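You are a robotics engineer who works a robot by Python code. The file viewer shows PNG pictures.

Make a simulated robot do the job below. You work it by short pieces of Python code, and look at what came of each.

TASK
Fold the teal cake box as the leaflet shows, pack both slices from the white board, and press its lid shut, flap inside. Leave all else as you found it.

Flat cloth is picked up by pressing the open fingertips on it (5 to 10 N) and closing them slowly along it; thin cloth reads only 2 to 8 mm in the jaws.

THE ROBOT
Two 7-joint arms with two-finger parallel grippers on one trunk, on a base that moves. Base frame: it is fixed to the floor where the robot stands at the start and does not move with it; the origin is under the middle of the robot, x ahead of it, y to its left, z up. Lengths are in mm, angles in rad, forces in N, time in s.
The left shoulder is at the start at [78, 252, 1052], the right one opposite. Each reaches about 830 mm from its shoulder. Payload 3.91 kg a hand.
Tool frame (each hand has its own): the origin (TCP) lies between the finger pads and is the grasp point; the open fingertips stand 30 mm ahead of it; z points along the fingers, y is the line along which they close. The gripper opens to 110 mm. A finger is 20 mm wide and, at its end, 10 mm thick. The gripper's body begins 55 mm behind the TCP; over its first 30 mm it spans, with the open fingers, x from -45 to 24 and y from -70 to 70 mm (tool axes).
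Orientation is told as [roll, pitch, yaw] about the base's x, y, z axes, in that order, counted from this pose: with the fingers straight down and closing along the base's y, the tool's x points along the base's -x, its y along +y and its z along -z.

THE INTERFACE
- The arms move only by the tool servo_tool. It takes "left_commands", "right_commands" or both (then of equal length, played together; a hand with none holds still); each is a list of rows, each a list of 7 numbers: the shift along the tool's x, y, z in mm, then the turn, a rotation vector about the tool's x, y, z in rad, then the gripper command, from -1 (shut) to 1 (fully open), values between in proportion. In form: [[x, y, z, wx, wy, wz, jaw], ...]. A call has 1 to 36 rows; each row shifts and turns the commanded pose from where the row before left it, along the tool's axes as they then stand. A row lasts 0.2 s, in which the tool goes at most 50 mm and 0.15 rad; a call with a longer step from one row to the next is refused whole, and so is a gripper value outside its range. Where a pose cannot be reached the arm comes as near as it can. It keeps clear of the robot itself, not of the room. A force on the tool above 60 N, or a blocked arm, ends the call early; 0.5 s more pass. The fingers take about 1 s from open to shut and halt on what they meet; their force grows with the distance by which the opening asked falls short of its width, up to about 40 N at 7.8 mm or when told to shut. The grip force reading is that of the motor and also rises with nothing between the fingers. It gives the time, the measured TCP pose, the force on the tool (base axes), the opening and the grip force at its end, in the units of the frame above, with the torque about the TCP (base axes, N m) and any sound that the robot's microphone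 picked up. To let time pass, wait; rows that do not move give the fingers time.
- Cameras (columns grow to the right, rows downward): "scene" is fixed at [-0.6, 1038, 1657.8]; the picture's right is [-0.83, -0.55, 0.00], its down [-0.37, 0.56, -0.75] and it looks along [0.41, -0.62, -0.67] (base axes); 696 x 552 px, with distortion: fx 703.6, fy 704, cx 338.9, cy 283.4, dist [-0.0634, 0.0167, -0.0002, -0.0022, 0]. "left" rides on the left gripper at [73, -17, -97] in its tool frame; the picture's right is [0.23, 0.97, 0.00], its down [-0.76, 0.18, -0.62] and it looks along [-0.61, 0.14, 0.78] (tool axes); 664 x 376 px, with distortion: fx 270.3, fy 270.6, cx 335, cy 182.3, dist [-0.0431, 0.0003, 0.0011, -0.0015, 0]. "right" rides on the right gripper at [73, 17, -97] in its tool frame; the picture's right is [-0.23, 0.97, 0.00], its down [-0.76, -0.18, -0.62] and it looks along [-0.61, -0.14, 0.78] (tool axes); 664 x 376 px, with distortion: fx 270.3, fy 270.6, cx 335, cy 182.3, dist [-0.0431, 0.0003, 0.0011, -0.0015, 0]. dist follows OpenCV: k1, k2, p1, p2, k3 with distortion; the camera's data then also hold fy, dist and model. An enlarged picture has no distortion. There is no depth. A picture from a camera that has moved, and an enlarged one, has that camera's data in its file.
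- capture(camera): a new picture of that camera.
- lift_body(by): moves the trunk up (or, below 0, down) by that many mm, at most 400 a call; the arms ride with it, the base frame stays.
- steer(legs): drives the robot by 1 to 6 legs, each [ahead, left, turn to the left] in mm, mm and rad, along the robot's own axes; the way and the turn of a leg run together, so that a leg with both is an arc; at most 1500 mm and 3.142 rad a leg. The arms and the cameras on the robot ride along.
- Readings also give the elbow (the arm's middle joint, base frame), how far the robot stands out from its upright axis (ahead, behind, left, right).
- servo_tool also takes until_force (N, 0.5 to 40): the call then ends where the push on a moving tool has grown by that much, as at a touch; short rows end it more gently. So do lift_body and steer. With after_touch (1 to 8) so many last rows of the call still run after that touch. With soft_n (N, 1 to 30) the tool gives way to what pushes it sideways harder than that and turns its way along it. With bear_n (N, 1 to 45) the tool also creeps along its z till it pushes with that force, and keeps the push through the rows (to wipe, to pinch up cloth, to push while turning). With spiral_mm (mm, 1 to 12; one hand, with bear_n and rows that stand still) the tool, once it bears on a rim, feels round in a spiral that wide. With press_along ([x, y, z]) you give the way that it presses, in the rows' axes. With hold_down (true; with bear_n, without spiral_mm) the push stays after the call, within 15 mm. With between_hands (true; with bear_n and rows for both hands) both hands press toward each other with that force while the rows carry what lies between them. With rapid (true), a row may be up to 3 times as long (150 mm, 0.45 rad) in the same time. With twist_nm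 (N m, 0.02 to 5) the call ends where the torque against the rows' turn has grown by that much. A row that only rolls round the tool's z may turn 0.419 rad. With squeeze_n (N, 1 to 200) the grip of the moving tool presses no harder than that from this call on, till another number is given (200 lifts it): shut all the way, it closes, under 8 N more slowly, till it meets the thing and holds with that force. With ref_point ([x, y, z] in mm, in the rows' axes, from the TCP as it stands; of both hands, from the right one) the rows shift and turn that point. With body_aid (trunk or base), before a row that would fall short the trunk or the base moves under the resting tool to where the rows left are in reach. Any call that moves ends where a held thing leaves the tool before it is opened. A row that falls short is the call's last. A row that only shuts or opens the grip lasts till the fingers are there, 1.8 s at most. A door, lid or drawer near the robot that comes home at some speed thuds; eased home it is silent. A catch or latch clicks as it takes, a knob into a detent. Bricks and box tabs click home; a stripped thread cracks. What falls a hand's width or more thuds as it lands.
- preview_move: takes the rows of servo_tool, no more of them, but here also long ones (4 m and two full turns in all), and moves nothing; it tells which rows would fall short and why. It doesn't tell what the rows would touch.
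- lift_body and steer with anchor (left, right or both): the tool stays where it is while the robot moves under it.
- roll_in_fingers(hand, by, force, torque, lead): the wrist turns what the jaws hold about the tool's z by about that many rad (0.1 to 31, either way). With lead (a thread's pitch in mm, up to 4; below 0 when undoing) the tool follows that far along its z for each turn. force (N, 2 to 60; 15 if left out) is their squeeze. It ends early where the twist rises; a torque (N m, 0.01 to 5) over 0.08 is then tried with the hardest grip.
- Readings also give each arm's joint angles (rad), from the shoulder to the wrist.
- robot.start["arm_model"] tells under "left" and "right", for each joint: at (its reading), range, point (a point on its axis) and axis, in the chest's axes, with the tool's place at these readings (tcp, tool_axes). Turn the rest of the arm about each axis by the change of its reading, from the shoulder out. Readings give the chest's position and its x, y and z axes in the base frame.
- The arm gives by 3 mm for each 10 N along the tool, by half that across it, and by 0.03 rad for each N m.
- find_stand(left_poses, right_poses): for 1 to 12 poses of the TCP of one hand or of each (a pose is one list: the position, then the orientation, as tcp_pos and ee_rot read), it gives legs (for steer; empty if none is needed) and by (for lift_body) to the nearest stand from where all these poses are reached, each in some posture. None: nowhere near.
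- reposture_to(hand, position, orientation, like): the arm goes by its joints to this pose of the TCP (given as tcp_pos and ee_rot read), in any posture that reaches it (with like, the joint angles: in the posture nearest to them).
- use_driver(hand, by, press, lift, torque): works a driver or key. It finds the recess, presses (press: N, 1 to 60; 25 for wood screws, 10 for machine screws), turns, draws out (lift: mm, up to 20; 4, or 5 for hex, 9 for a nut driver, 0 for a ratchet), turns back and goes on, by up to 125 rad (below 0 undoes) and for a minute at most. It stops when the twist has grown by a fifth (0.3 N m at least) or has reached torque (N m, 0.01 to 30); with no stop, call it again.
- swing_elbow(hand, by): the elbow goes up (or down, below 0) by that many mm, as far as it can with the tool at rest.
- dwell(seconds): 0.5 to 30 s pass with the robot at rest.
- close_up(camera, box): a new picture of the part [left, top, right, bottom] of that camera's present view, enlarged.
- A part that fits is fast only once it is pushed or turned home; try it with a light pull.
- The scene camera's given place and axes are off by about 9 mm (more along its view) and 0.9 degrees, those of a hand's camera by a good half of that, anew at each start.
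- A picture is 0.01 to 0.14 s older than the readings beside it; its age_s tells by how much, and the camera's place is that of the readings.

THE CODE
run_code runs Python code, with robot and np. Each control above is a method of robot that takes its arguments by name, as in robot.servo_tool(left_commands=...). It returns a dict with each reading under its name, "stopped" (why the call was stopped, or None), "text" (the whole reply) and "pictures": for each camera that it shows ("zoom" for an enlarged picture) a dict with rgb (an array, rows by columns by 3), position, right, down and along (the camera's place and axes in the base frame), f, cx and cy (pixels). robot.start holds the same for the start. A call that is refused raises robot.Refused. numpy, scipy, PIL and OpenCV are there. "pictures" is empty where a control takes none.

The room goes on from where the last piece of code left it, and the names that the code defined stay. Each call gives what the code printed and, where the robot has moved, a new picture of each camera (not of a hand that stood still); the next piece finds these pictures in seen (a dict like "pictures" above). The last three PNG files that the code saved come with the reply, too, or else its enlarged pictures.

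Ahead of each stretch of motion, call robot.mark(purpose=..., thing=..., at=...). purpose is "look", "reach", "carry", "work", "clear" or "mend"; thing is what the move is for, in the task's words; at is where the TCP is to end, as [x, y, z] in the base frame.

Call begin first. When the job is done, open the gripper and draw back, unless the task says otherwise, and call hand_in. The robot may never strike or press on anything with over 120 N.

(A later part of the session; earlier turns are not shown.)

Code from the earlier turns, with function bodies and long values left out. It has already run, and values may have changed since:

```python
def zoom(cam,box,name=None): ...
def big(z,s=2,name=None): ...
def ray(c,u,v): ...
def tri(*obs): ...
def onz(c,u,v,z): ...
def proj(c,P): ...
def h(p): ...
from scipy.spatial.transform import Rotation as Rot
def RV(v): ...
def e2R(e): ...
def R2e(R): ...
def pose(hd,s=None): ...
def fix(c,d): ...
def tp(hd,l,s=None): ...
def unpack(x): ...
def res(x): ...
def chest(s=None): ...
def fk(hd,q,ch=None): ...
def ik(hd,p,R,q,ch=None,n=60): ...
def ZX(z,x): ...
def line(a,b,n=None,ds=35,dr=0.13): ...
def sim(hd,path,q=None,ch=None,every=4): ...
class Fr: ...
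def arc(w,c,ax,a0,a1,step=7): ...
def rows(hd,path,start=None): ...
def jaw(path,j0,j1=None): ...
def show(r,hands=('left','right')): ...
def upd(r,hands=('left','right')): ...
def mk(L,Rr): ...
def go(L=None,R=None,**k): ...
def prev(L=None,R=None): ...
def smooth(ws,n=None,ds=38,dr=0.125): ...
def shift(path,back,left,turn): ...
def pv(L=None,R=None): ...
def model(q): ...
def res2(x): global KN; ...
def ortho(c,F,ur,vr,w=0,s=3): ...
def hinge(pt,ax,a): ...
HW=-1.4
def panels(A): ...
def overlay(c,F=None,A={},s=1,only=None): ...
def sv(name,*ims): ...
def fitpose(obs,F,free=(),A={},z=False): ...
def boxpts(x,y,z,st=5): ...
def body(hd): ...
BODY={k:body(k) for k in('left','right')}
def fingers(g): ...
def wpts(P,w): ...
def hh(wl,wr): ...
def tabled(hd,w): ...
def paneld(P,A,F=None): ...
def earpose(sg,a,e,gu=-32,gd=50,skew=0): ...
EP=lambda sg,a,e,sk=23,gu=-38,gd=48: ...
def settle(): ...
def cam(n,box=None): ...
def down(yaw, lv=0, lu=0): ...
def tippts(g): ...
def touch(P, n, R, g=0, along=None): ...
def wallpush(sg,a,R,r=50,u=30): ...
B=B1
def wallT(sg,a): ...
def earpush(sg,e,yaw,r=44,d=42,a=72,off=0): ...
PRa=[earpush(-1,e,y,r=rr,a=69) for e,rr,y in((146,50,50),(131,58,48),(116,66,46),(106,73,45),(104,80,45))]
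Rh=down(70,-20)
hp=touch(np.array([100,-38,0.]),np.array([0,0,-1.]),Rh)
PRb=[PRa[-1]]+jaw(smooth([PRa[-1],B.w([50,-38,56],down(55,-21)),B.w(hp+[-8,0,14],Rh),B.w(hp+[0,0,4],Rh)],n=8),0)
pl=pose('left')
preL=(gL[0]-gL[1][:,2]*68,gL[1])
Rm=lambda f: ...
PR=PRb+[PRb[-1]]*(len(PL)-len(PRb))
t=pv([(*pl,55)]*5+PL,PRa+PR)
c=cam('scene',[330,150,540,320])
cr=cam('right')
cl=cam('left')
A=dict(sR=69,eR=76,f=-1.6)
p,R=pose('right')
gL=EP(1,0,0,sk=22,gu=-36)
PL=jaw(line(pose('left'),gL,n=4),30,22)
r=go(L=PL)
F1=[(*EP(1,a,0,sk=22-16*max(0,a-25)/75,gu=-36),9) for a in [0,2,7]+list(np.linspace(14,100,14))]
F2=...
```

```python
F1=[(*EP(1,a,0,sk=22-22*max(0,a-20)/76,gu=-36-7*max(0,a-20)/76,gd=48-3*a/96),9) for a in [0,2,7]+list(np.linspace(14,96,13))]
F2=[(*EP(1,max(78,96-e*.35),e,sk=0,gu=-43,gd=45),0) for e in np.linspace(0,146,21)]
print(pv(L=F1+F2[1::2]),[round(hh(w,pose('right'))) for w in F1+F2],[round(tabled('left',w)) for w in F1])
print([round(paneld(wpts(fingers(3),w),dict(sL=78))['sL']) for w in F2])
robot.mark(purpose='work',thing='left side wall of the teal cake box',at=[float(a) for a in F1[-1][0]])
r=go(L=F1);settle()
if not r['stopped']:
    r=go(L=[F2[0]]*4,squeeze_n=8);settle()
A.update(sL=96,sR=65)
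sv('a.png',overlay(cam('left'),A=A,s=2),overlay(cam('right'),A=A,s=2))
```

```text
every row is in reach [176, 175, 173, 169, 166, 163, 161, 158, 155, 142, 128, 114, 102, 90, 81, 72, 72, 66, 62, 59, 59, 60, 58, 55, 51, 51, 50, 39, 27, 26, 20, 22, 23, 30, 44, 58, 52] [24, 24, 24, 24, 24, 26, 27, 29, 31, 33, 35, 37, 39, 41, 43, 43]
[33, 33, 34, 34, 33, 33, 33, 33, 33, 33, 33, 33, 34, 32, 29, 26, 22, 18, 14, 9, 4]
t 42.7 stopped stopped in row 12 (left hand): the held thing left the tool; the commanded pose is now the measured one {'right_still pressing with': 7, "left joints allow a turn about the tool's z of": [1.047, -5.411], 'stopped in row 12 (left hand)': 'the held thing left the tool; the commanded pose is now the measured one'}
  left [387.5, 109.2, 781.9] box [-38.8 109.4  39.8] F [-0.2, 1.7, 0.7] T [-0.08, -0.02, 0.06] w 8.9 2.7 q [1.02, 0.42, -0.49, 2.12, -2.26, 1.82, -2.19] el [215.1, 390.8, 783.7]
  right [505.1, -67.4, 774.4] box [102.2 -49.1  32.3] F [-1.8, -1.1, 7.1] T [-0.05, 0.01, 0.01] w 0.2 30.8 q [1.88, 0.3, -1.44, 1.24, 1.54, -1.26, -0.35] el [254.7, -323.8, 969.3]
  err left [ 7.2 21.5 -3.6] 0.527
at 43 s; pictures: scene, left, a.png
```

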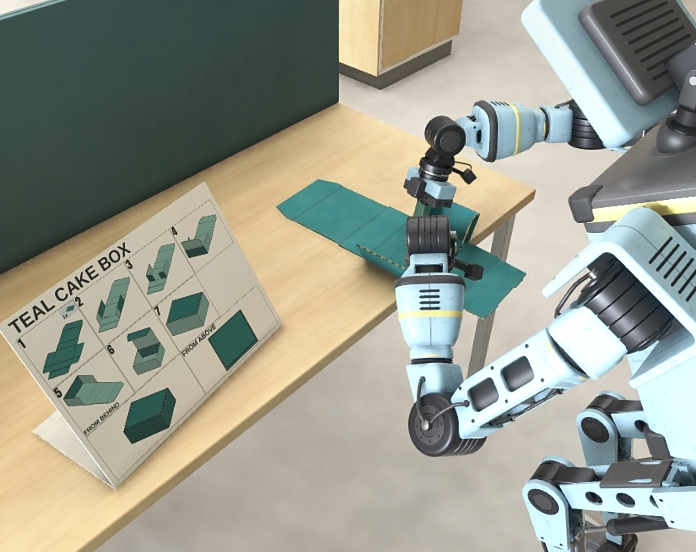

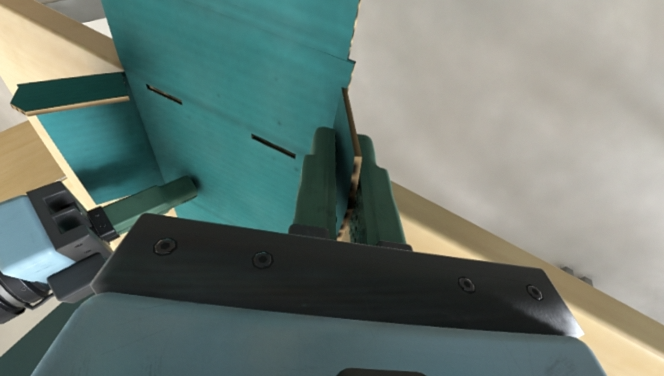

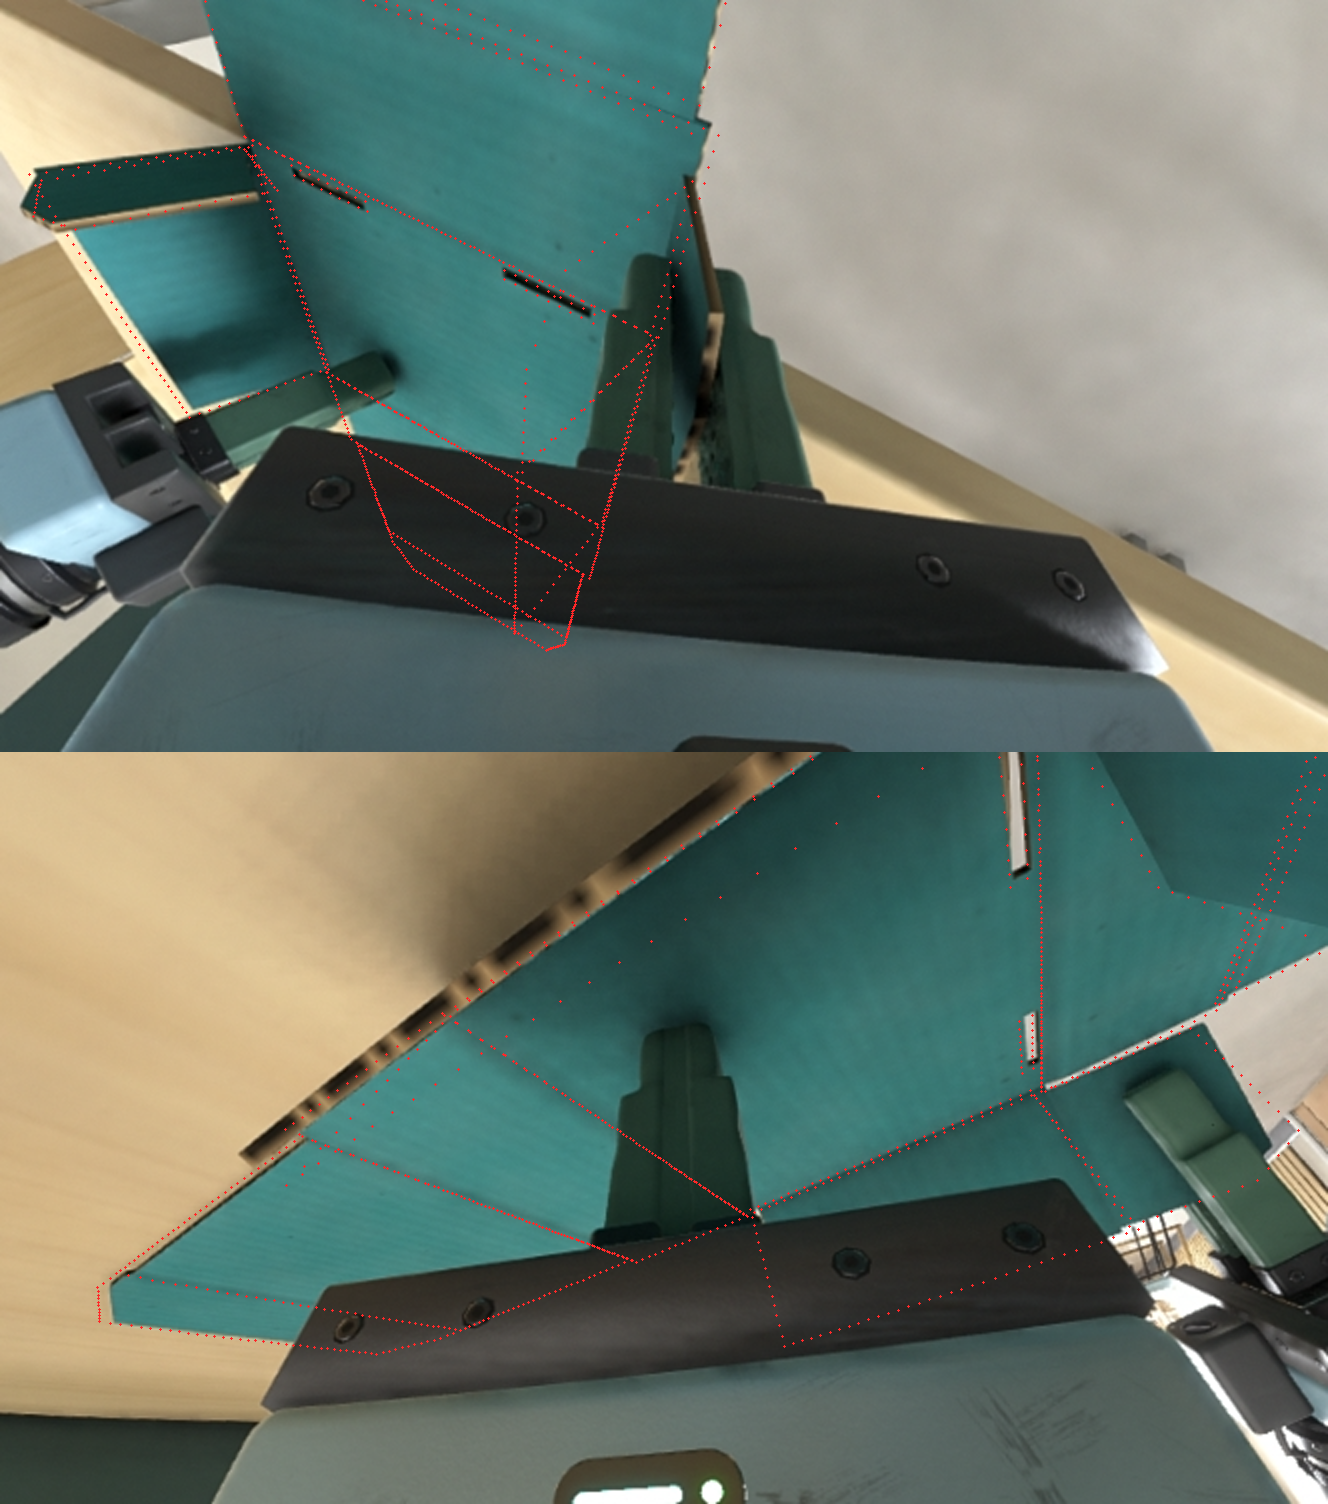

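```python
cl=cam('left');cr=cam('right')
B1,A1=fitpose([(cl,('f',1),h((711,125))),(cl,(3.8,68.4,0),h((590,313))),(cl,(3.8,31.4,0),h((504,272))),(cl,(3.8,-68.4,0),h((294,172))),(cr,('fl',3),h((113,1323-752))),(cr,(3.8,-31.4,0),h((1021,876-752))),(cr,(3.8,68.4,0),h((1033,1063-752)))],B,A=A)
B=B1
p,R=pose('left');pb=B.inv(p);Rb=B.R.T@R
a0=np.degrees(np.arctan2(pb[2]-HW,pb[1]-91.8));gd0=np.hypot(pb[2]-HW,pb[1]-91.8);sk0=np.degrees(np.arcsin(Rb[0,2]));gu0=pb[0];print(a0,gd0,sk0,gu0,np.degrees(np.arctan2(-Rb[2,2],-Rb[1,2])))
E=lambda a,e:(*EP(1,a,e,sk=sk0,gu=gu0,gd=gd0),0)
F1=[E(a0,0)]*4+[E(a,0) for a in np.linspace(a0,97,6)[1:]]
F2=[E(max(72,97-e*.45),e) for e in np.linspace(0,146,22)[1:]]
t=pv(L=F1+F2);d=[round(hh(w,pose('right'))) for w in F1+F2];print(t,d)
print([round(paneld(wpts(fingers(3),w),dict(sL=72))['sL']) for w in F2])
if 'every' in t and min(d)>12:
    robot.mark(purpose='work',thing='left side wall and ear of the teal cake box',at=[float(a) for a in F2[-1][0]])
    r=go(L=F1+F2,squeeze_n=8);settle()
    A.update(sL=72,eL=146)
    sv('a.png',overlay(cam('left'),A=A,s=2),overlay(cam('right'),A=A,s=2))
```

```text
fit [409.8  -5.6 742.1] -7.11 deg {'sR': 65.0, 'eR': 76.0, 'f': -1.6, 'sL': 96.0} res [ 0.5 -1.1  0.7  0.1 -1.2 -0.9 -1.6 -0.9 -0.3  0.2 -0.7  1.5 -0.6  1.8
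  0. ]
63.47469481556539 45.769641471760856 8.116078442099338 -35.418488896986766 66.82314682958439
every row is in reach [121, 121, 121, 121, 109, 98, 87, 79, 71, 67, 63, 61, 63, 64, 63, 61, 63, 62, 61, 52, 38, 32, 30, 28, 30, 31, 39, 53, 66, 63]
[22, 22, 23, 23, 22, 22, 22, 21, 21, 21, 21, 22, 22, 20, 18, 16, 14, 11, 7, 3, 0]
t 49.0 stopped None {'right_still pressing with': 7, "left joints allow a turn about the tool's z of": [3.316, -2.618]}
  left [453.2, 75.7, 791.8] box [33.  86.  49.7] F [-0.7, 1.2, 1.1] T [-0.08, -0.23, -0.09] w 2.6 9.5 q [1.56, 0.44, -0.97, 1.63, -1.87, 1.75, 0.42] el [325.8, 373.7, 896.1]
  right [506.9, -66.1, 775.0] box [103.8 -48.   32.9] F [1.4, 0.0, 6.4] T [-0.01, -0.08, -0.01] w 0.2 31.5 q [1.88, 0.3, -1.44, 1.23, 1.54, -1.26, -0.36] el [255.4, -325.1, 971.2]
  err left [-0.  -0.   1.1] 0.006
at 49 s; pictures: scene, left, a.png
```

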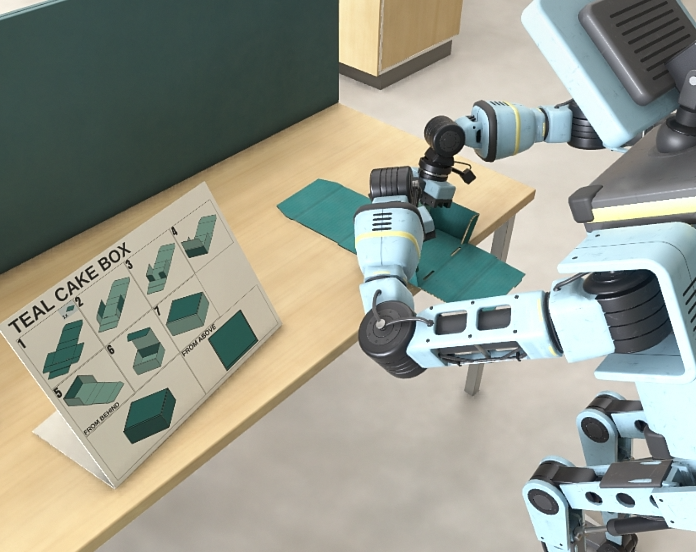

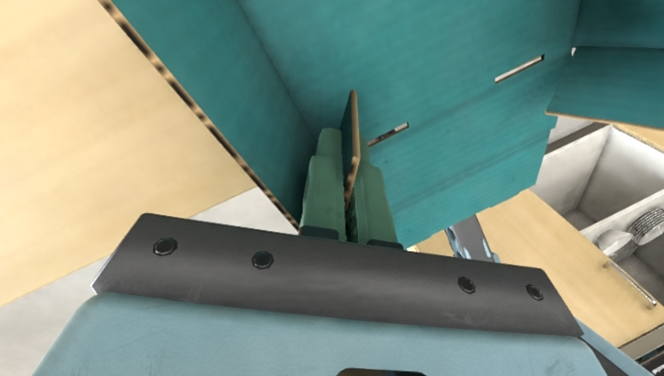

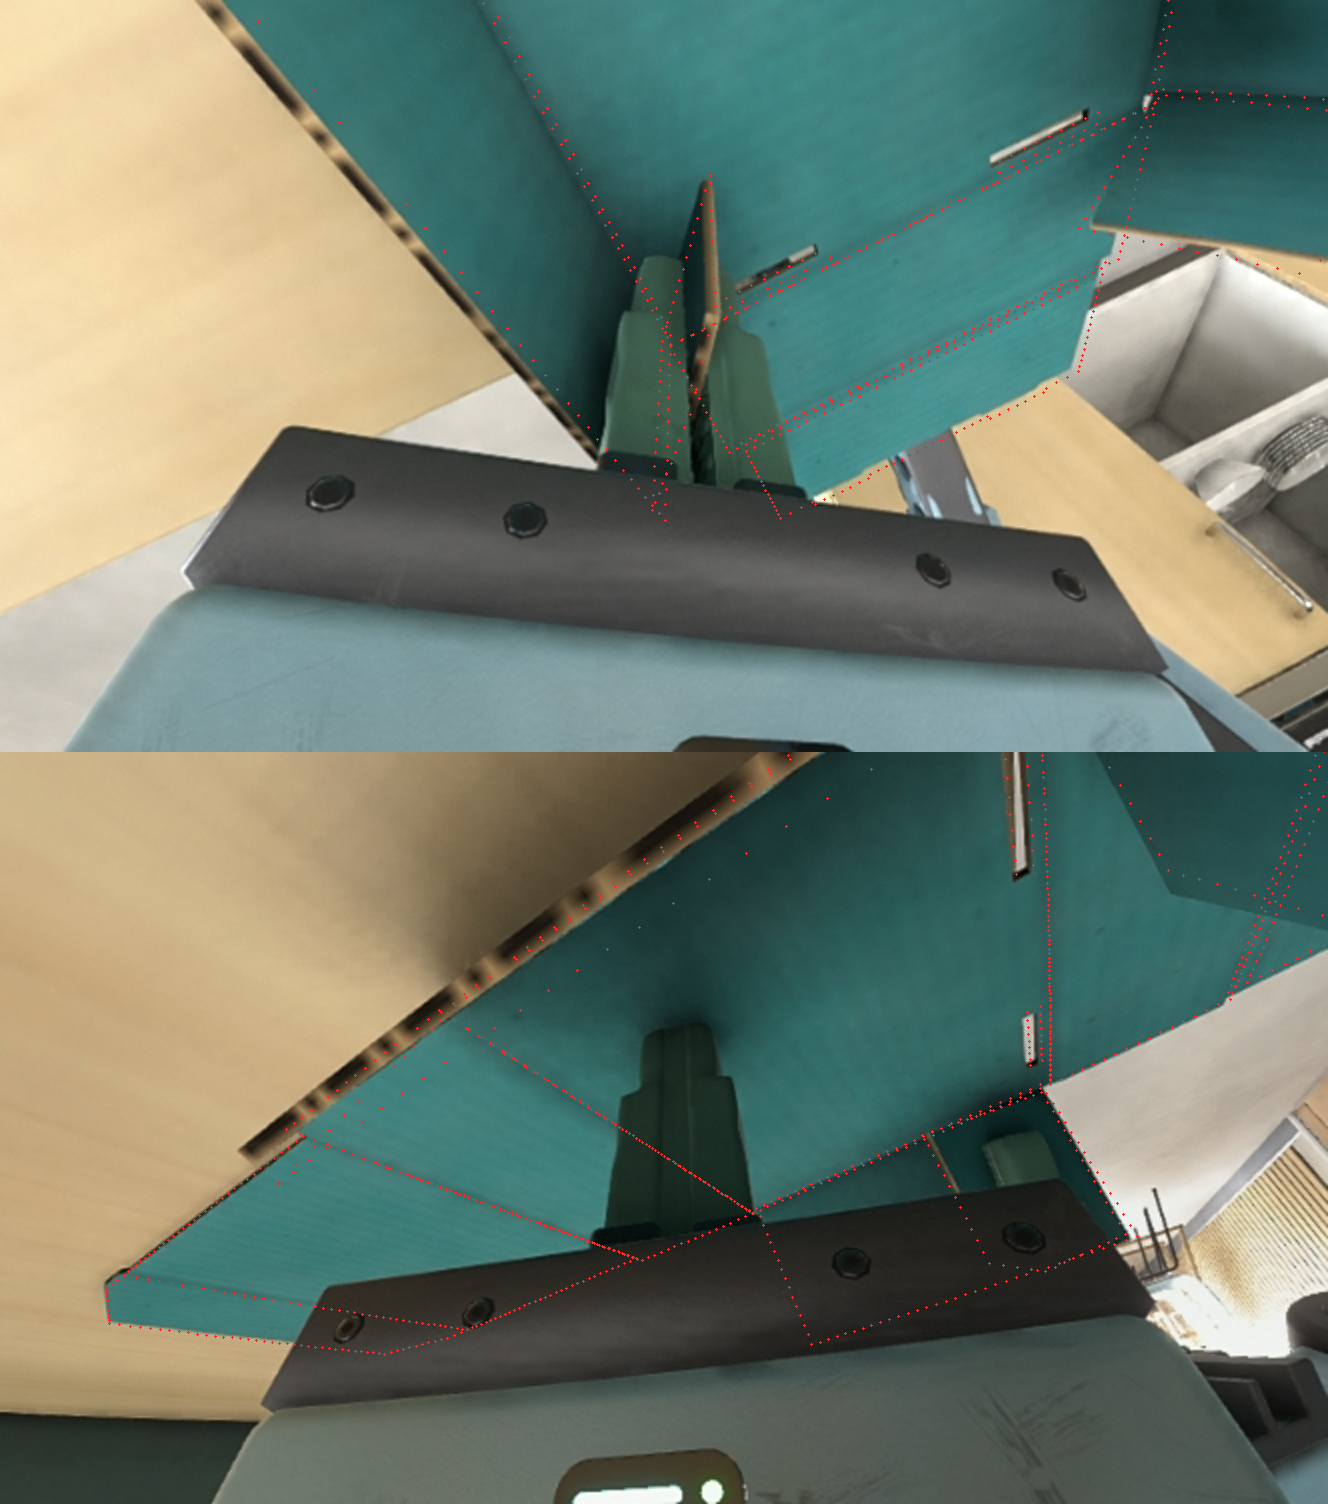

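```python
cl=cam('left');cr=cam('right')
B1,A1=fitpose([(cl,(3.8,31.4,0),h((816,249))),(cl,(3.8,-68.4,0),h((1087,114))),(cl,(3.8,-31.4,0),h((991,162))),(cr,('fl',3),h((108,1322-752))),(cr,(3.8,-31.4,0),h((1021,877-752))),(cr,(3.8,68.4,0),h((1032,1063-752)))],B,A=A)
def wallgrip(sg,a,u,d,yaw=180):
    T=wallT(sg,a);return B.w((T@np.array([u,sg*(91.8+d),HW,1]))[:3],down(yaw,sg*(90-a)))
P1=[E(69,141),E(64,134),E(59,128),E(56,124)]
P1+=[(*P1[-1][:2],14)]*2
w0=P1[-1];B=B1
up=(w0[0]-w0[1][:,2]*62,w0[1])
P2=jaw(line(w0,up,n=3),14)
P3=jaw(smooth([up,wallgrip(1,53,75,118,152),wallgrip(1,52,121,104)],n=8),14,30)
P4=[(*wallgrip(1,a,122,d),g) for a,d,g in((52,80,30),(53,62,28),(57,52,22),(63,46,16),(70,43,12))]
P=P1+P2+P3+P4
print(pv(L=P),[round(hh(w,pose('right'))) for w in P],[round(tabled('left',w)) for w in P],[round(paneld(wpts(fingers(w[2]),w),dict(sL=49,eL=73))['sL']) for w in P])
robot.mark(purpose='reach',thing='left side wall of the teal cake box',at=[float(a) for a in P[-1][0]])
r=go(L=P1+P2+P3);settle()
A.update(sL=49,eL=73)
sv('a.png',overlay(cam('left'),A=A,s=2),overlay(cam('right'),A=A,s=2))
```

```text
fit [411.8  -3.4 742.1] -7.42 deg {'sR': 65.0, 'eR': 76.0, 'f': -1.6, 'sL': 72.0, 'eL': 146.0} res [ 2.4  0.9  2.   1.5  0.6  1.9  0.2  0.9 -1.   1.4 -0.7  2.4  0. ]
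every row is in reach [71, 75, 79, 83, 83, 83, 98, 111, 117, 127, 134, 139, 142, 143, 145, 145, 140, 134, 124, 108, 92, 76] [21, 22, 23, 24, 22, 22, 40, 59, 77, 72, 68, 63, 59, 55, 51, 48, 45, 26, 13, 9, 8, 9] [13, 14, 15, 16, 12, 12, 17, 22, 28, 18, 19, 21, 21, 20, 19, 17, 15, 13, 11, 3, 0, 0]
t 53.3 stopped None {'right_still pressing with': 7, "left joints allow a turn about the tool's z of": [3.491, -2.443]}
  left [551.0, 134.7, 821.9] box [120.2 154.9  79.8] F [0.0, 0.1, -0.2] T [0.04, -0.01, 0.04] w 31.0 0.0 q [1.53, 0.55, -0.73, 1.34, -1.64, 1.51, 0.58] el [312.0, 407.9, 902.2]
  right [506.8, -66.6, 775.0] box [102.3 -50.4  32.9] F [0.7, -1.8, 7.4] T [-0.03, -0.03, 0.02] w 0.2 30.8 q [1.88, 0.3, -1.44, 1.23, 1.54, -1.27, -0.36] el [255.4, -325.1, 971.2]
  err left [-1.  -0.8 -0.8] 0.010
at 53 s; pictures: scene, left, a.png
```

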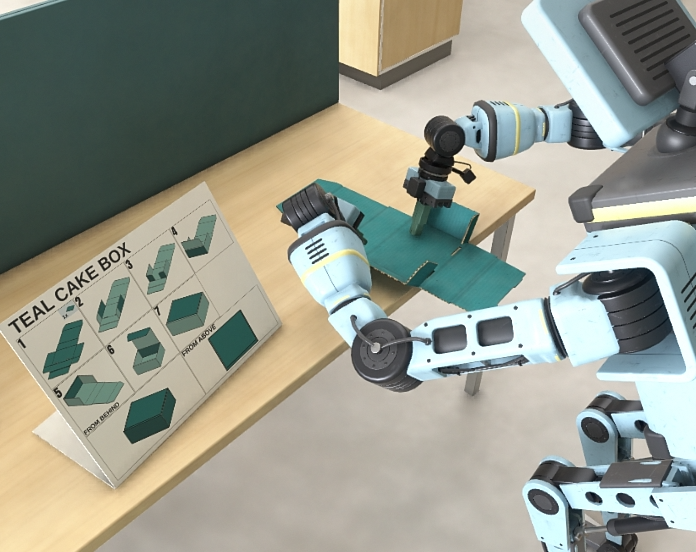

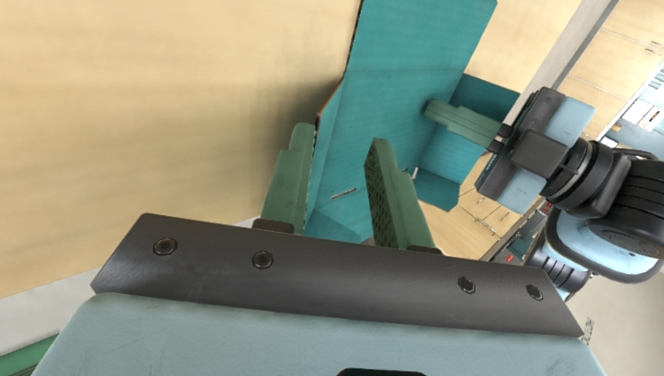

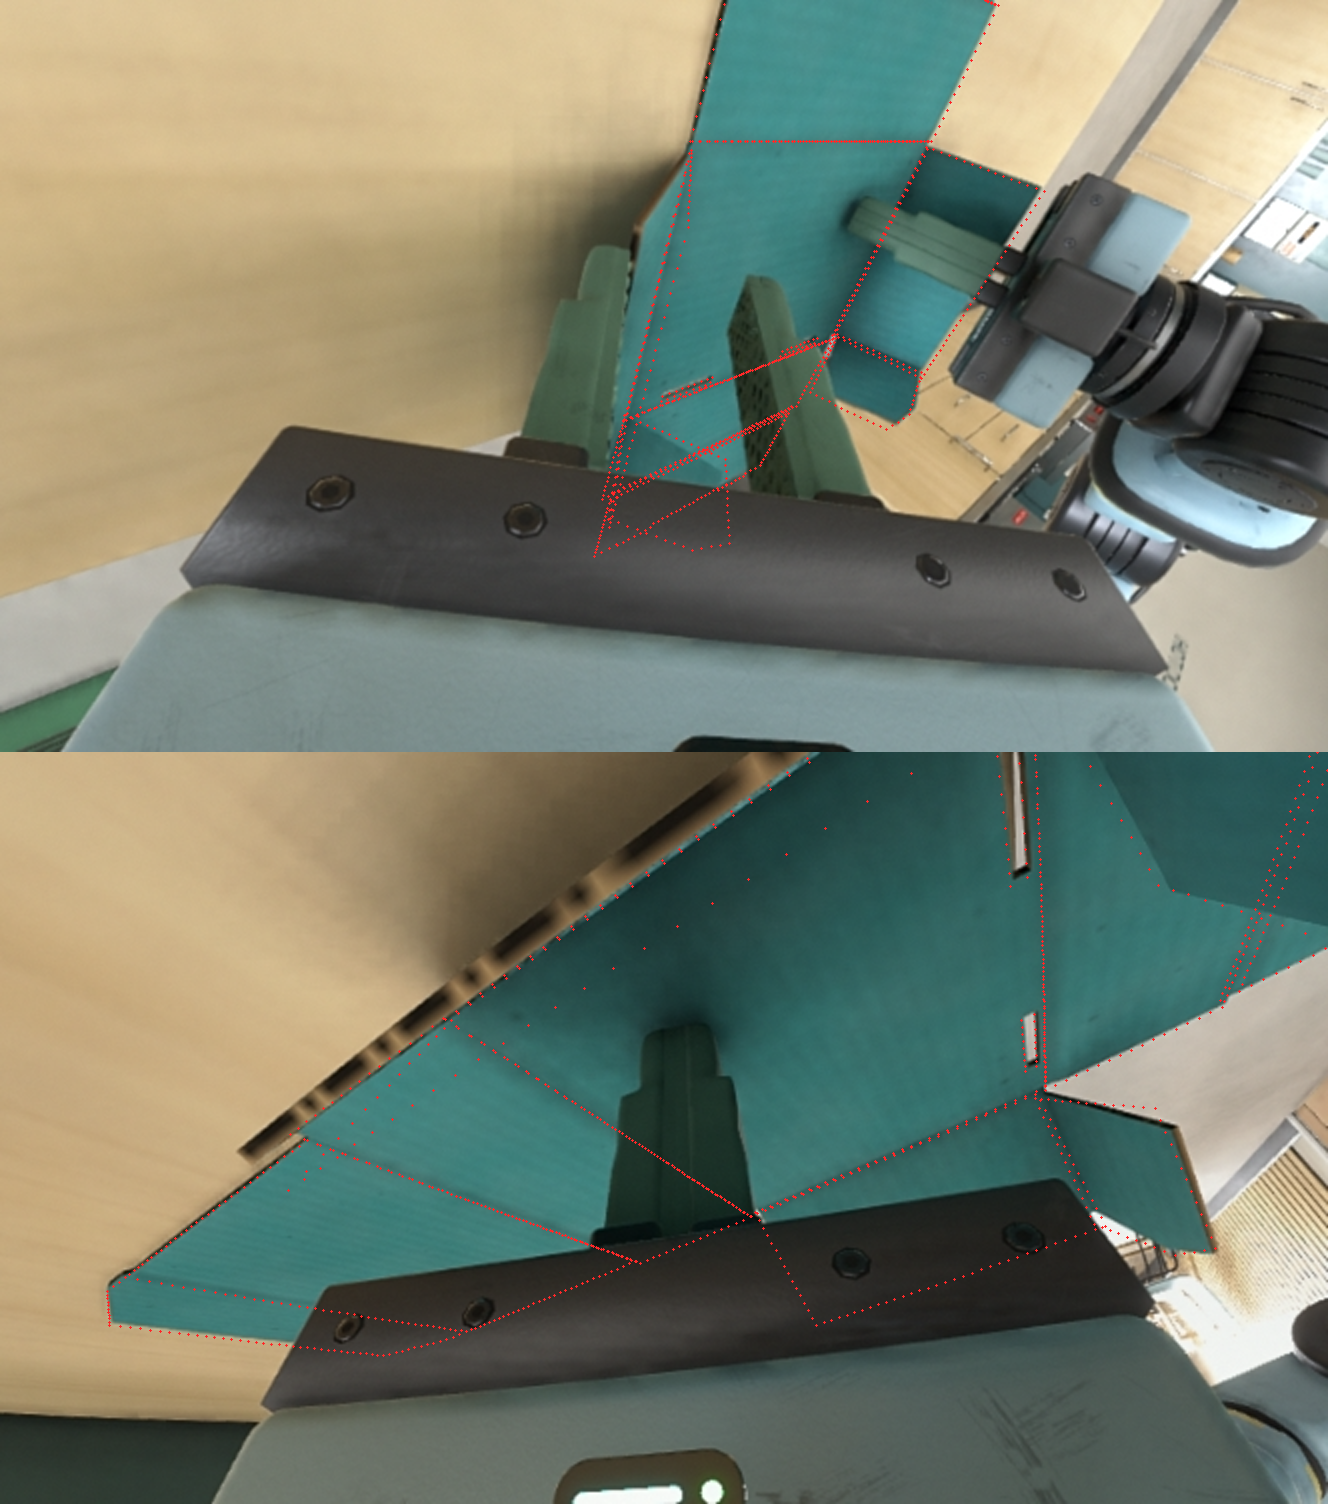

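```python
cl=cam('left');cr=cam('right')
B1,A1=fitpose([(cl,('sL',2),h((644,226))),(cl,('b',2),h((997,5))),(cl,('sR',2),h((1040,187))),(cl,(3.8,31.4,0),h((712,380))),(cr,('fl',3),h((108,1322-752))),(cr,(3.8,-31.4,0),h((1021,877-752))),(cr,(3.8,68.4,0),h((1032,1063-752))),(cr,('eL',4),h((1172,1127-752))),(cr,('eL',3),h((1208,1251-752)))],B,A=A,free=('sL','eL','sR'))
A=A1;aw=A['sL']
P4=[(*wallgrip(1,a,122,d),g) for a,d,g in((aw+5,101,30),(aw+3,84,30),(aw+4,66,26),(aw+10,54,21),(aw+17,47,16),(66,44,13),(72,43,13))]
P4+=[(*P4[-1][:2],0)]*4
print(pv(L=P4),[round(tabled('left',w)) for w in P4])
if 38<aw<48:
    r=go(L=P4,squeeze_n=30);settle();A['sL']=72
    sv('a.png',overlay(cam('left'),A=A,s=2),overlay(cam('right'),A=A,s=2))
```

```text
fit [410.7  -4.8 742.1] -7.14 deg {'sR': 55.6, 'eR': 76.0, 'f': -1.6, 'sL': 39.1, 'eL': 72.5} res [ 1.1 -2.4  0.3  0.9  0.2 -0.2  0.3  0.2  1.5  1.2  0.4 -0.8  1.   1.2
 -0.5  1.6  2.5  1.5  0. ]
every row is in reach [34, 20, 10, 7, 6, 8, 9, 11, 11, 11, 11]
Traceback (most recent call last):
  File "code39", line 9, in <module>
    r=go(L=P4,squeeze_n=30);settle();A['sL']=72
  File "code10", line 27, in go
    a,j=mk(L,R);r=robot.servo_tool(**a,**k);JAW.update(j);upd(r)
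                  ~~~~~~~~~~~~~~~~^^^^^^^^^
Refused: row 6 steps farther than a row can; nothing moved
at 53 s; pictures: scene
```

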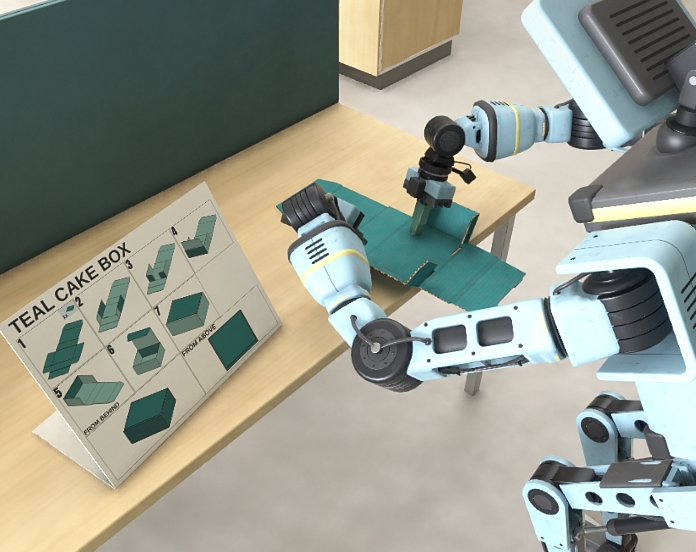

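```python
B=B1
c=cam('scene',[370,180,530,320]);sv('a.png',overlay(c,A={**A,'sR':65},s=2))
```

```text
at 53 s; pictures: a.png
```

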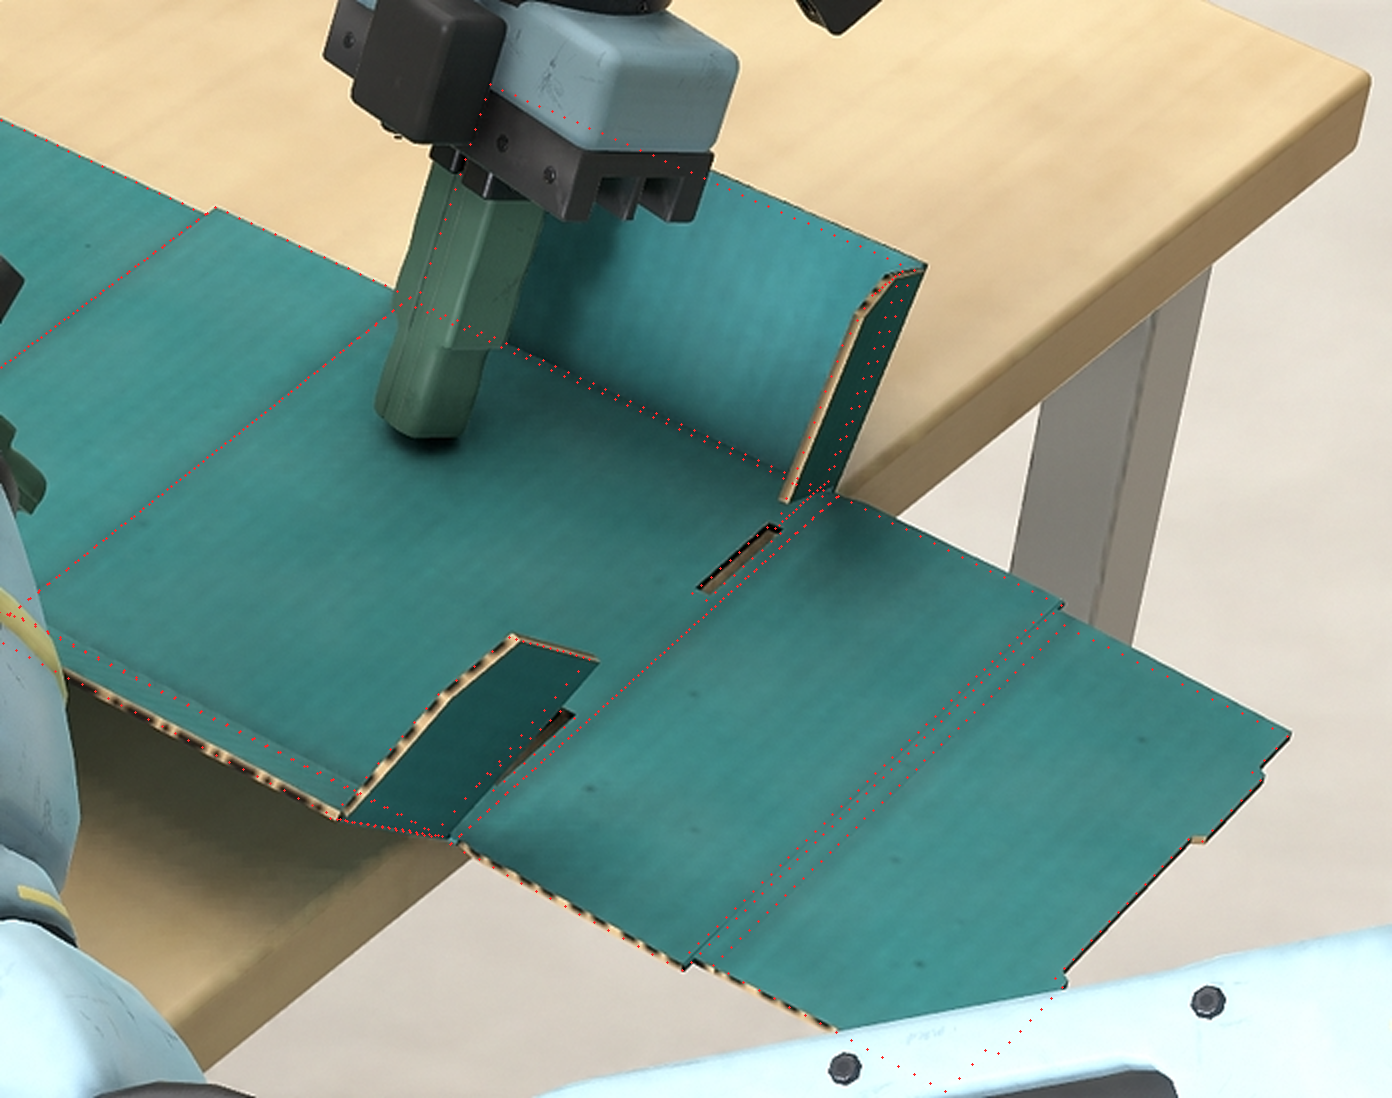

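```python
B1,A=fitpose([(c,('sR',3),h((925,266))),(c,('eR',4),h((781,498))),(c,('eR',3),h((853,314))),(c,('b',2),h((215,208))),(c,('in',10),h((1291,731))),(c,('f',1),h((684,965))),(c,('eL',4),h((592,656))),(c,('eL',3),h((509,634)))],B,A=A,free=('sL','eL','sR','eR'))
def dense(hd,path):
    o=[];w0=pose(hd)
    for w in path:
        seg=line(w0,w,ds=48,dr=0.146);o+=[(*s,*w[2:]) for s in seg];w0=w
    return o
P4=[(*wallgrip(1,a,122,d),g) for a,d,g in((45,102,30),(42,84,30),(43,67,26),(49,56,21),(57,48,16),(65,44,13),(72,43,13))]
P4+=[(*P4[-1][:2],0)]*4
r=go(L=dense('left',P4),squeeze_n=30);settle();A['sL']=72
sv('a.png',overlay(cam('left'),A=A,s=2),overlay(cam('right'),A=A,s=2))
```

```text
fit [410.7  -6.2 742.1] -6.96 deg {'sR': 58.6, 'eR': 78.0, 'f': -1.6, 'sL': 38.7, 'eL': 72.8} res [ 0.2 -0.2 -1.1  0.2  0.9  0.2 -0.1 -1.6 -1.   0.3  0.8  1.  -0.7 -0.6
  0.8  0.4  0. ]
t 56.4 stopped None {'left_mean force': [0.46, 0.2, 0.1], 'right_mean force': [0.32, -1.48, 7.4], 'right_still pressing with': 7, "left joints allow a turn about the tool's z of": [3.665, -2.618]}
  left [543.9, 83.9, 783.1] box [121.2 104.5  41. ] F [1.9, -0.2, 0.8] T [-0.07, 0.05, 0.11] w 2.3 27.6 q [1.64, 0.41, -0.96, 1.31, -1.9, 1.57, 0.76] el [333.7, 356.2, 912.8]
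  right [506.8, -66.6, 775.0] box [103.1 -49.4  32.9] F [0.6, -1.4, 6.4] T [-0.08, 0.01, -0.03] w 0.2 30.9 q [1.88, 0.3, -1.44, 1.23, 1.54, -1.27, -0.36] el [255.4, -325.1, 971.2]
  err left [-0.9 -0.5  1.5] 0.003
at 56 s; pictures: scene, left, a.png
```

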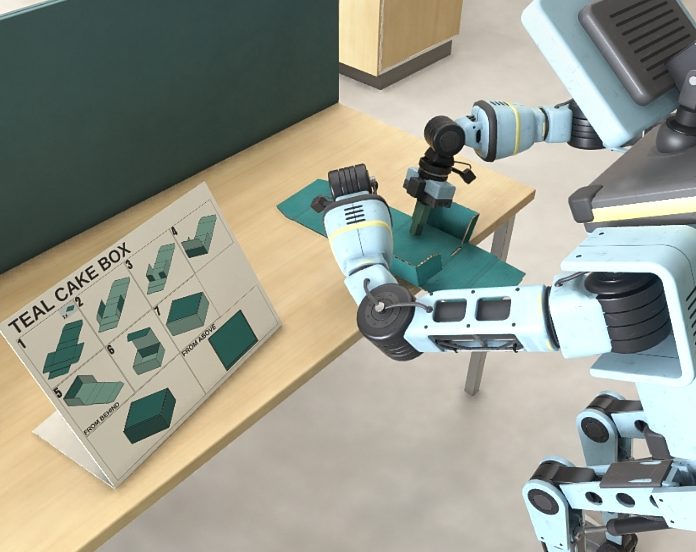

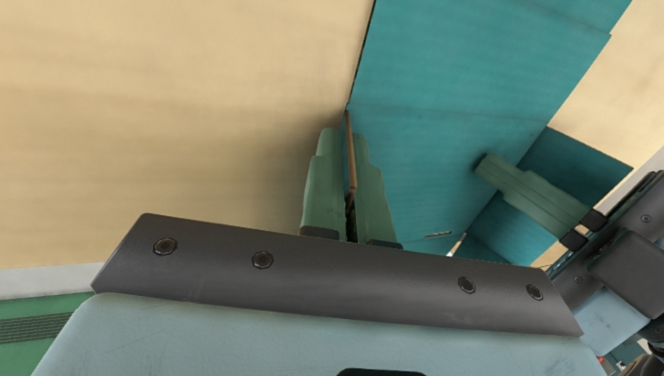

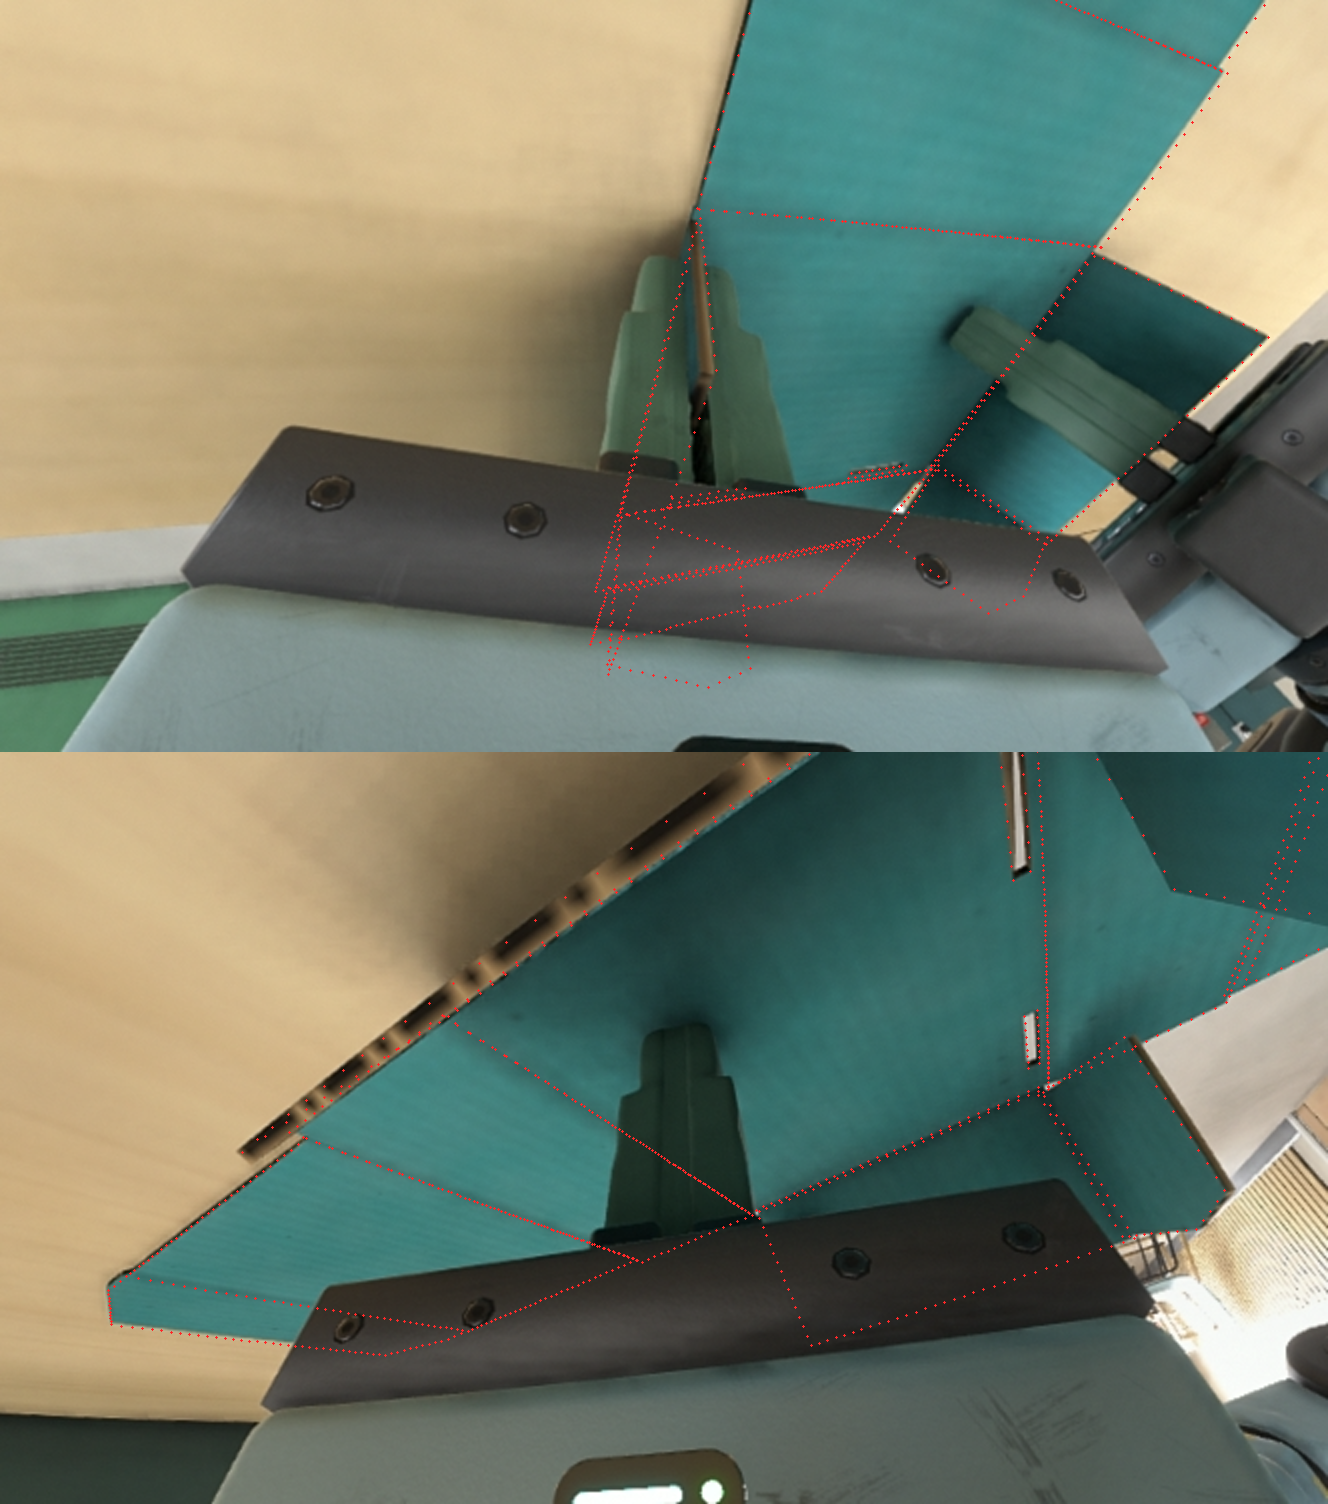

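```python
Bp=Fr(B.p(22,0,0),B.yaw)
RF0=ZX([1,0,0],[0,0,-1])
def Rf(az,up,ro): return RV([0,0,np.radians(az)])@RV([0,-np.radians(up),0])@RV([np.radians(ro),0,0])@RF0
def frontpush(f,r,v,R,g=110,off=0):
    f=np.radians(f);d=np.array([-np.cos(f),0,np.sin(f)]);n=np.array([np.sin(f),0,np.cos(f)])
    T=tippts(g);T=T[T[:,1]>0]@R.T;ref=R@np.array([-10,g/2,30])
    P=np.array([-1.5,v,HW])+d*r-n*(1.4+off)
    return P-ref-n*((T-ref)@n).max(),R
lift=[frontpush(f,rr,v,Rf(*o)) for f,rr,v,o in((-2,65,-2,(0,6,0)),(5,65,-2,(0,6,0)),(15,64,-3,(1,6,0)),(27,63,-4,(2,5,1)),(40,62,-6,(4,4,3)),(53,61,-8,(6,3,6)),(65,60,-11,(8,2,10)),(76,60,-13,(9,1,14)),(84,60,-14,(10,0,16)),(88,60,-14,(10,0,17)))]
pre=frontpush(-2,66,-2,Rf(0,6,0),off=8)
pr=pose('right');Rend=Bp.R@pre[1]
Rm=lambda f:pr[1]@RV(Rot.from_matrix(pr[1].T@Rend).as_rotvec()*f)
W=[pr,(B.p(95,-75,105),Rm(.06)),(B.p(20,-150,135),Rm(.38)),(B.p(-75,-200,80),Rm(.72)),(Bp.p(-125,-205,0),Rm(.95)),(Bp.p(-120,-165,-28),Rend),(Bp.p(-103,-85,-29),Rend),Bp.w(*pre)]
PR=smooth(W);n=len(PR);PR=[(*w,float(np.clip((i-3)/9,0,1)*110)) for i,w in enumerate(PR)]
print(n,pv(R=PR+jaw([Bp.w(*w) for w in lift],110)))
print([round(tabled('right',w)) for w in PR+jaw([Bp.w(*w) for w in lift],110)])
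for F in (B,Bp): print([round(min(paneld(wpts(np.vstack([fingers(w[2]),BODY['right']]),w),A,F).values())) for w in PR])
print([round(min(paneld(wpts(BODY['right'],Bp.w(*w)),{**A,'f':f},Bp).values())) for w,f in zip(lift,(-2,5,15,27,40,53,65,76,84,88))])
q=sim('right',PR+[Bp.w(*w) for w in lift])
```

```text
21 right hand would fall short: row 11, 12 (row 11: joint 4 at its end (1 is at the shoulder); short by 4.0 mm and 0.017 rad; another posture of the arm 
[44, 73, 85, 94, 101, 105, 107, 106, 101, 96, 92, 85, 76, 66, 60, 61, 63, 62, 56, 50, 43, 42, 42, 37, 31, 23, 18, 15, 10, 8, 6]
[40, 51, 47, 42, 43, 46, 43, 40, 41, 47, 55, 63, 66, 56, 48, 46, 35, 11, 7, 2, 0]
[38, 51, 47, 42, 43, 37, 38, 44, 53, 63, 74, 79, 70, 61, 53, 49, 38, 15, 13, 14, 9]
[6, 9, 15, 22, 37, 54, 66, 75, 75, 72]
0 [503. -77. 815.] q 1.93 0.36 -1.41 1.34 1.55 -1.29 -0.29 el [ 251. -343.  988.] wr [ 486. -143.  992.] 
4 [ 456. -128.  870.] q 1.92 0.72 -1.36 1.89 1.29 -1.08 0.14 el [ 182. -441.  997.] wr [ 377. -204. 1026.] 
8 [ 379. -172.  870.] q 1.66 1.05 -1.32 2.38 0.55 -0.94 0.75 el [  79. -501.  969.] wr [ 236. -235.  977.] 
10 [ 338. -188.  847.] q 1.45 1.14 -1.38 2.47 -0.04 -0.90 1.12 el [  36. -510.  949.] wr [ 184. -241.  916.] ERR 14 0.01
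11 [ 321. -192.  833.] q 1.41 1.14 -1.52 2.47 -0.39 -0.95 1.35 el [  28. -509.  941.] wr [ 159. -237.  880.] ERR 18 0.02
12 [ 308. -194.  818.] q 1.36 1.12 -1.63 2.47 -0.65 -1.09 1.51 el [  27. -504.  929.] wr [ 134. -225.  852.] ERR 12 0.02
16 [ 286. -184.  727.] q 1.04 0.83 -1.67 2.11 -1.27 -1.47 1.86 el [  23. -443.  830.] wr [  97. -167.  714.] 
20 [330. -52. 716.] q 1.04 0.39 -1.62 1.83 -1.23 -1.53 1.71 el [  77. -322.  765.] wr [143. -29. 696.] 
24 [340. -56. 755.] q 1.09 0.43 -1.59 1.97 -1.16 -1.50 1.64 el [  87. -339.  777.] wr [152. -39. 738.] 
28 [386. -70. 775.] q 1.17 0.52 -1.50 2.02 -0.96 -1.29 1.84 el [ 102. -369.  802.] wr [196. -76. 772.] 
30 [398. -72. 775.] q 1.19 0.53 -1.48 2.01 -0.92 -1.24 1.89 el [ 106. -371.  806.] wr [209. -81. 775.]
at 56 s; pictures: scene
```

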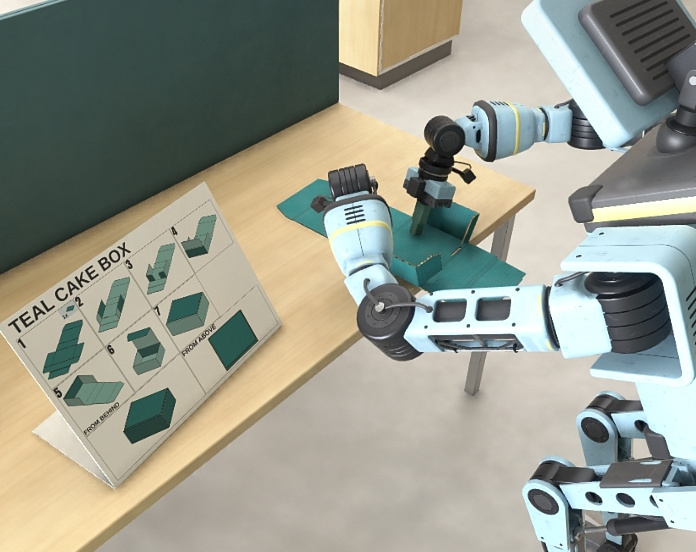

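```python
W=[pr,(B.p(95,-72,95),Rm(.06)),(B.p(35,-160,120),Rm(.3)),(B.p(-60,-210,55),Rm(.66)),(Bp.p(-120,-205,-8),Rm(.94)),(Bp.p(-118,-165,-28),Rend),(Bp.p(-103,-85,-29),Rend),Bp.w(*pre)]
PR=smooth(W);n=len(PR);PR=[(*w,float(np.clip((i-3)/9,0,1)*110)) for i,w in enumerate(PR)]
pl=pose('left');d=Bp.o-B.o
PL=[(pl[0]+d*f,pl[1],0) for f in ([0,0,0,0,.1,.35,.65,.9]+[1]*(n-8))]
t=pv(PL,PR);print(n,t)
td=[round(tabled('right',w)) for w in PR];print(td)
for F in (B,Bp): print([round(min(paneld(wpts(np.vstack([fingers(w[2]),BODY['right']]),w),A,F).values())) for w in PR])
if 'every' in t and min(td)>12:
    robot.mark(purpose='reach',thing='front wall of the teal cake box',at=[float(a) for a in PR[-1][0]])
    r=go(PL,PR);settle();B=Bp
    c=cam('scene',[370,180,530,320]);cr=cam('right');cl=cam('left')
    sv('a.png',overlay(c,A=A,s=2));sv('b.png',overlay(cl,A=A,s=2),overlay(cr,A=A,s=2))
```

```text
20 every row is in reach
[44, 68, 79, 87, 92, 92, 86, 76, 67, 60, 50, 43, 40, 45, 53, 58, 60, 56, 50, 43]
[40, 48, 35, 28, 32, 36, 35, 34, 37, 46, 57, 61, 52, 50, 47, 39, 11, 7, 2, 0]
[37, 48, 35, 28, 32, 36, 39, 45, 54, 65, 71, 63, 56, 55, 51, 42, 15, 13, 14, 9]
t 61.0 stopped None {"left joints allow a turn about the tool's z of": [3.665, -2.618], "right joints allow a turn about the tool's z of": [1.222, -4.712]}
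  left [566.3, 81.4, 782.8] box [143.7 104.8  40.7] F [-1.4, -0.3, 1.5] T [-0.08, 0.11, -0.05] w 2.3 27.5 q [1.68, 0.36, -0.97, 1.17, -1.9, 1.56, 0.68] el [340.4, 339.2, 922.5]
  right [330.0, -52.7, 711.7] box [-74.1 -57.6 -30.4] F [0.3, -0.5, 0.8] T [0.03, 0.0, -0.02] w 110.0 0.0 q [0.73, 0.35, -1.27, 1.81, -1.45, -1.24, 1.66] el [-2.1, -296.8, 732.5]
  err left [-0.6 -1.1 -1.4] 0.004
  err right [-0.2 -0.6 -4.2] 0.005
at 61 s; pictures: scene, right, left, a.png, b.png
```

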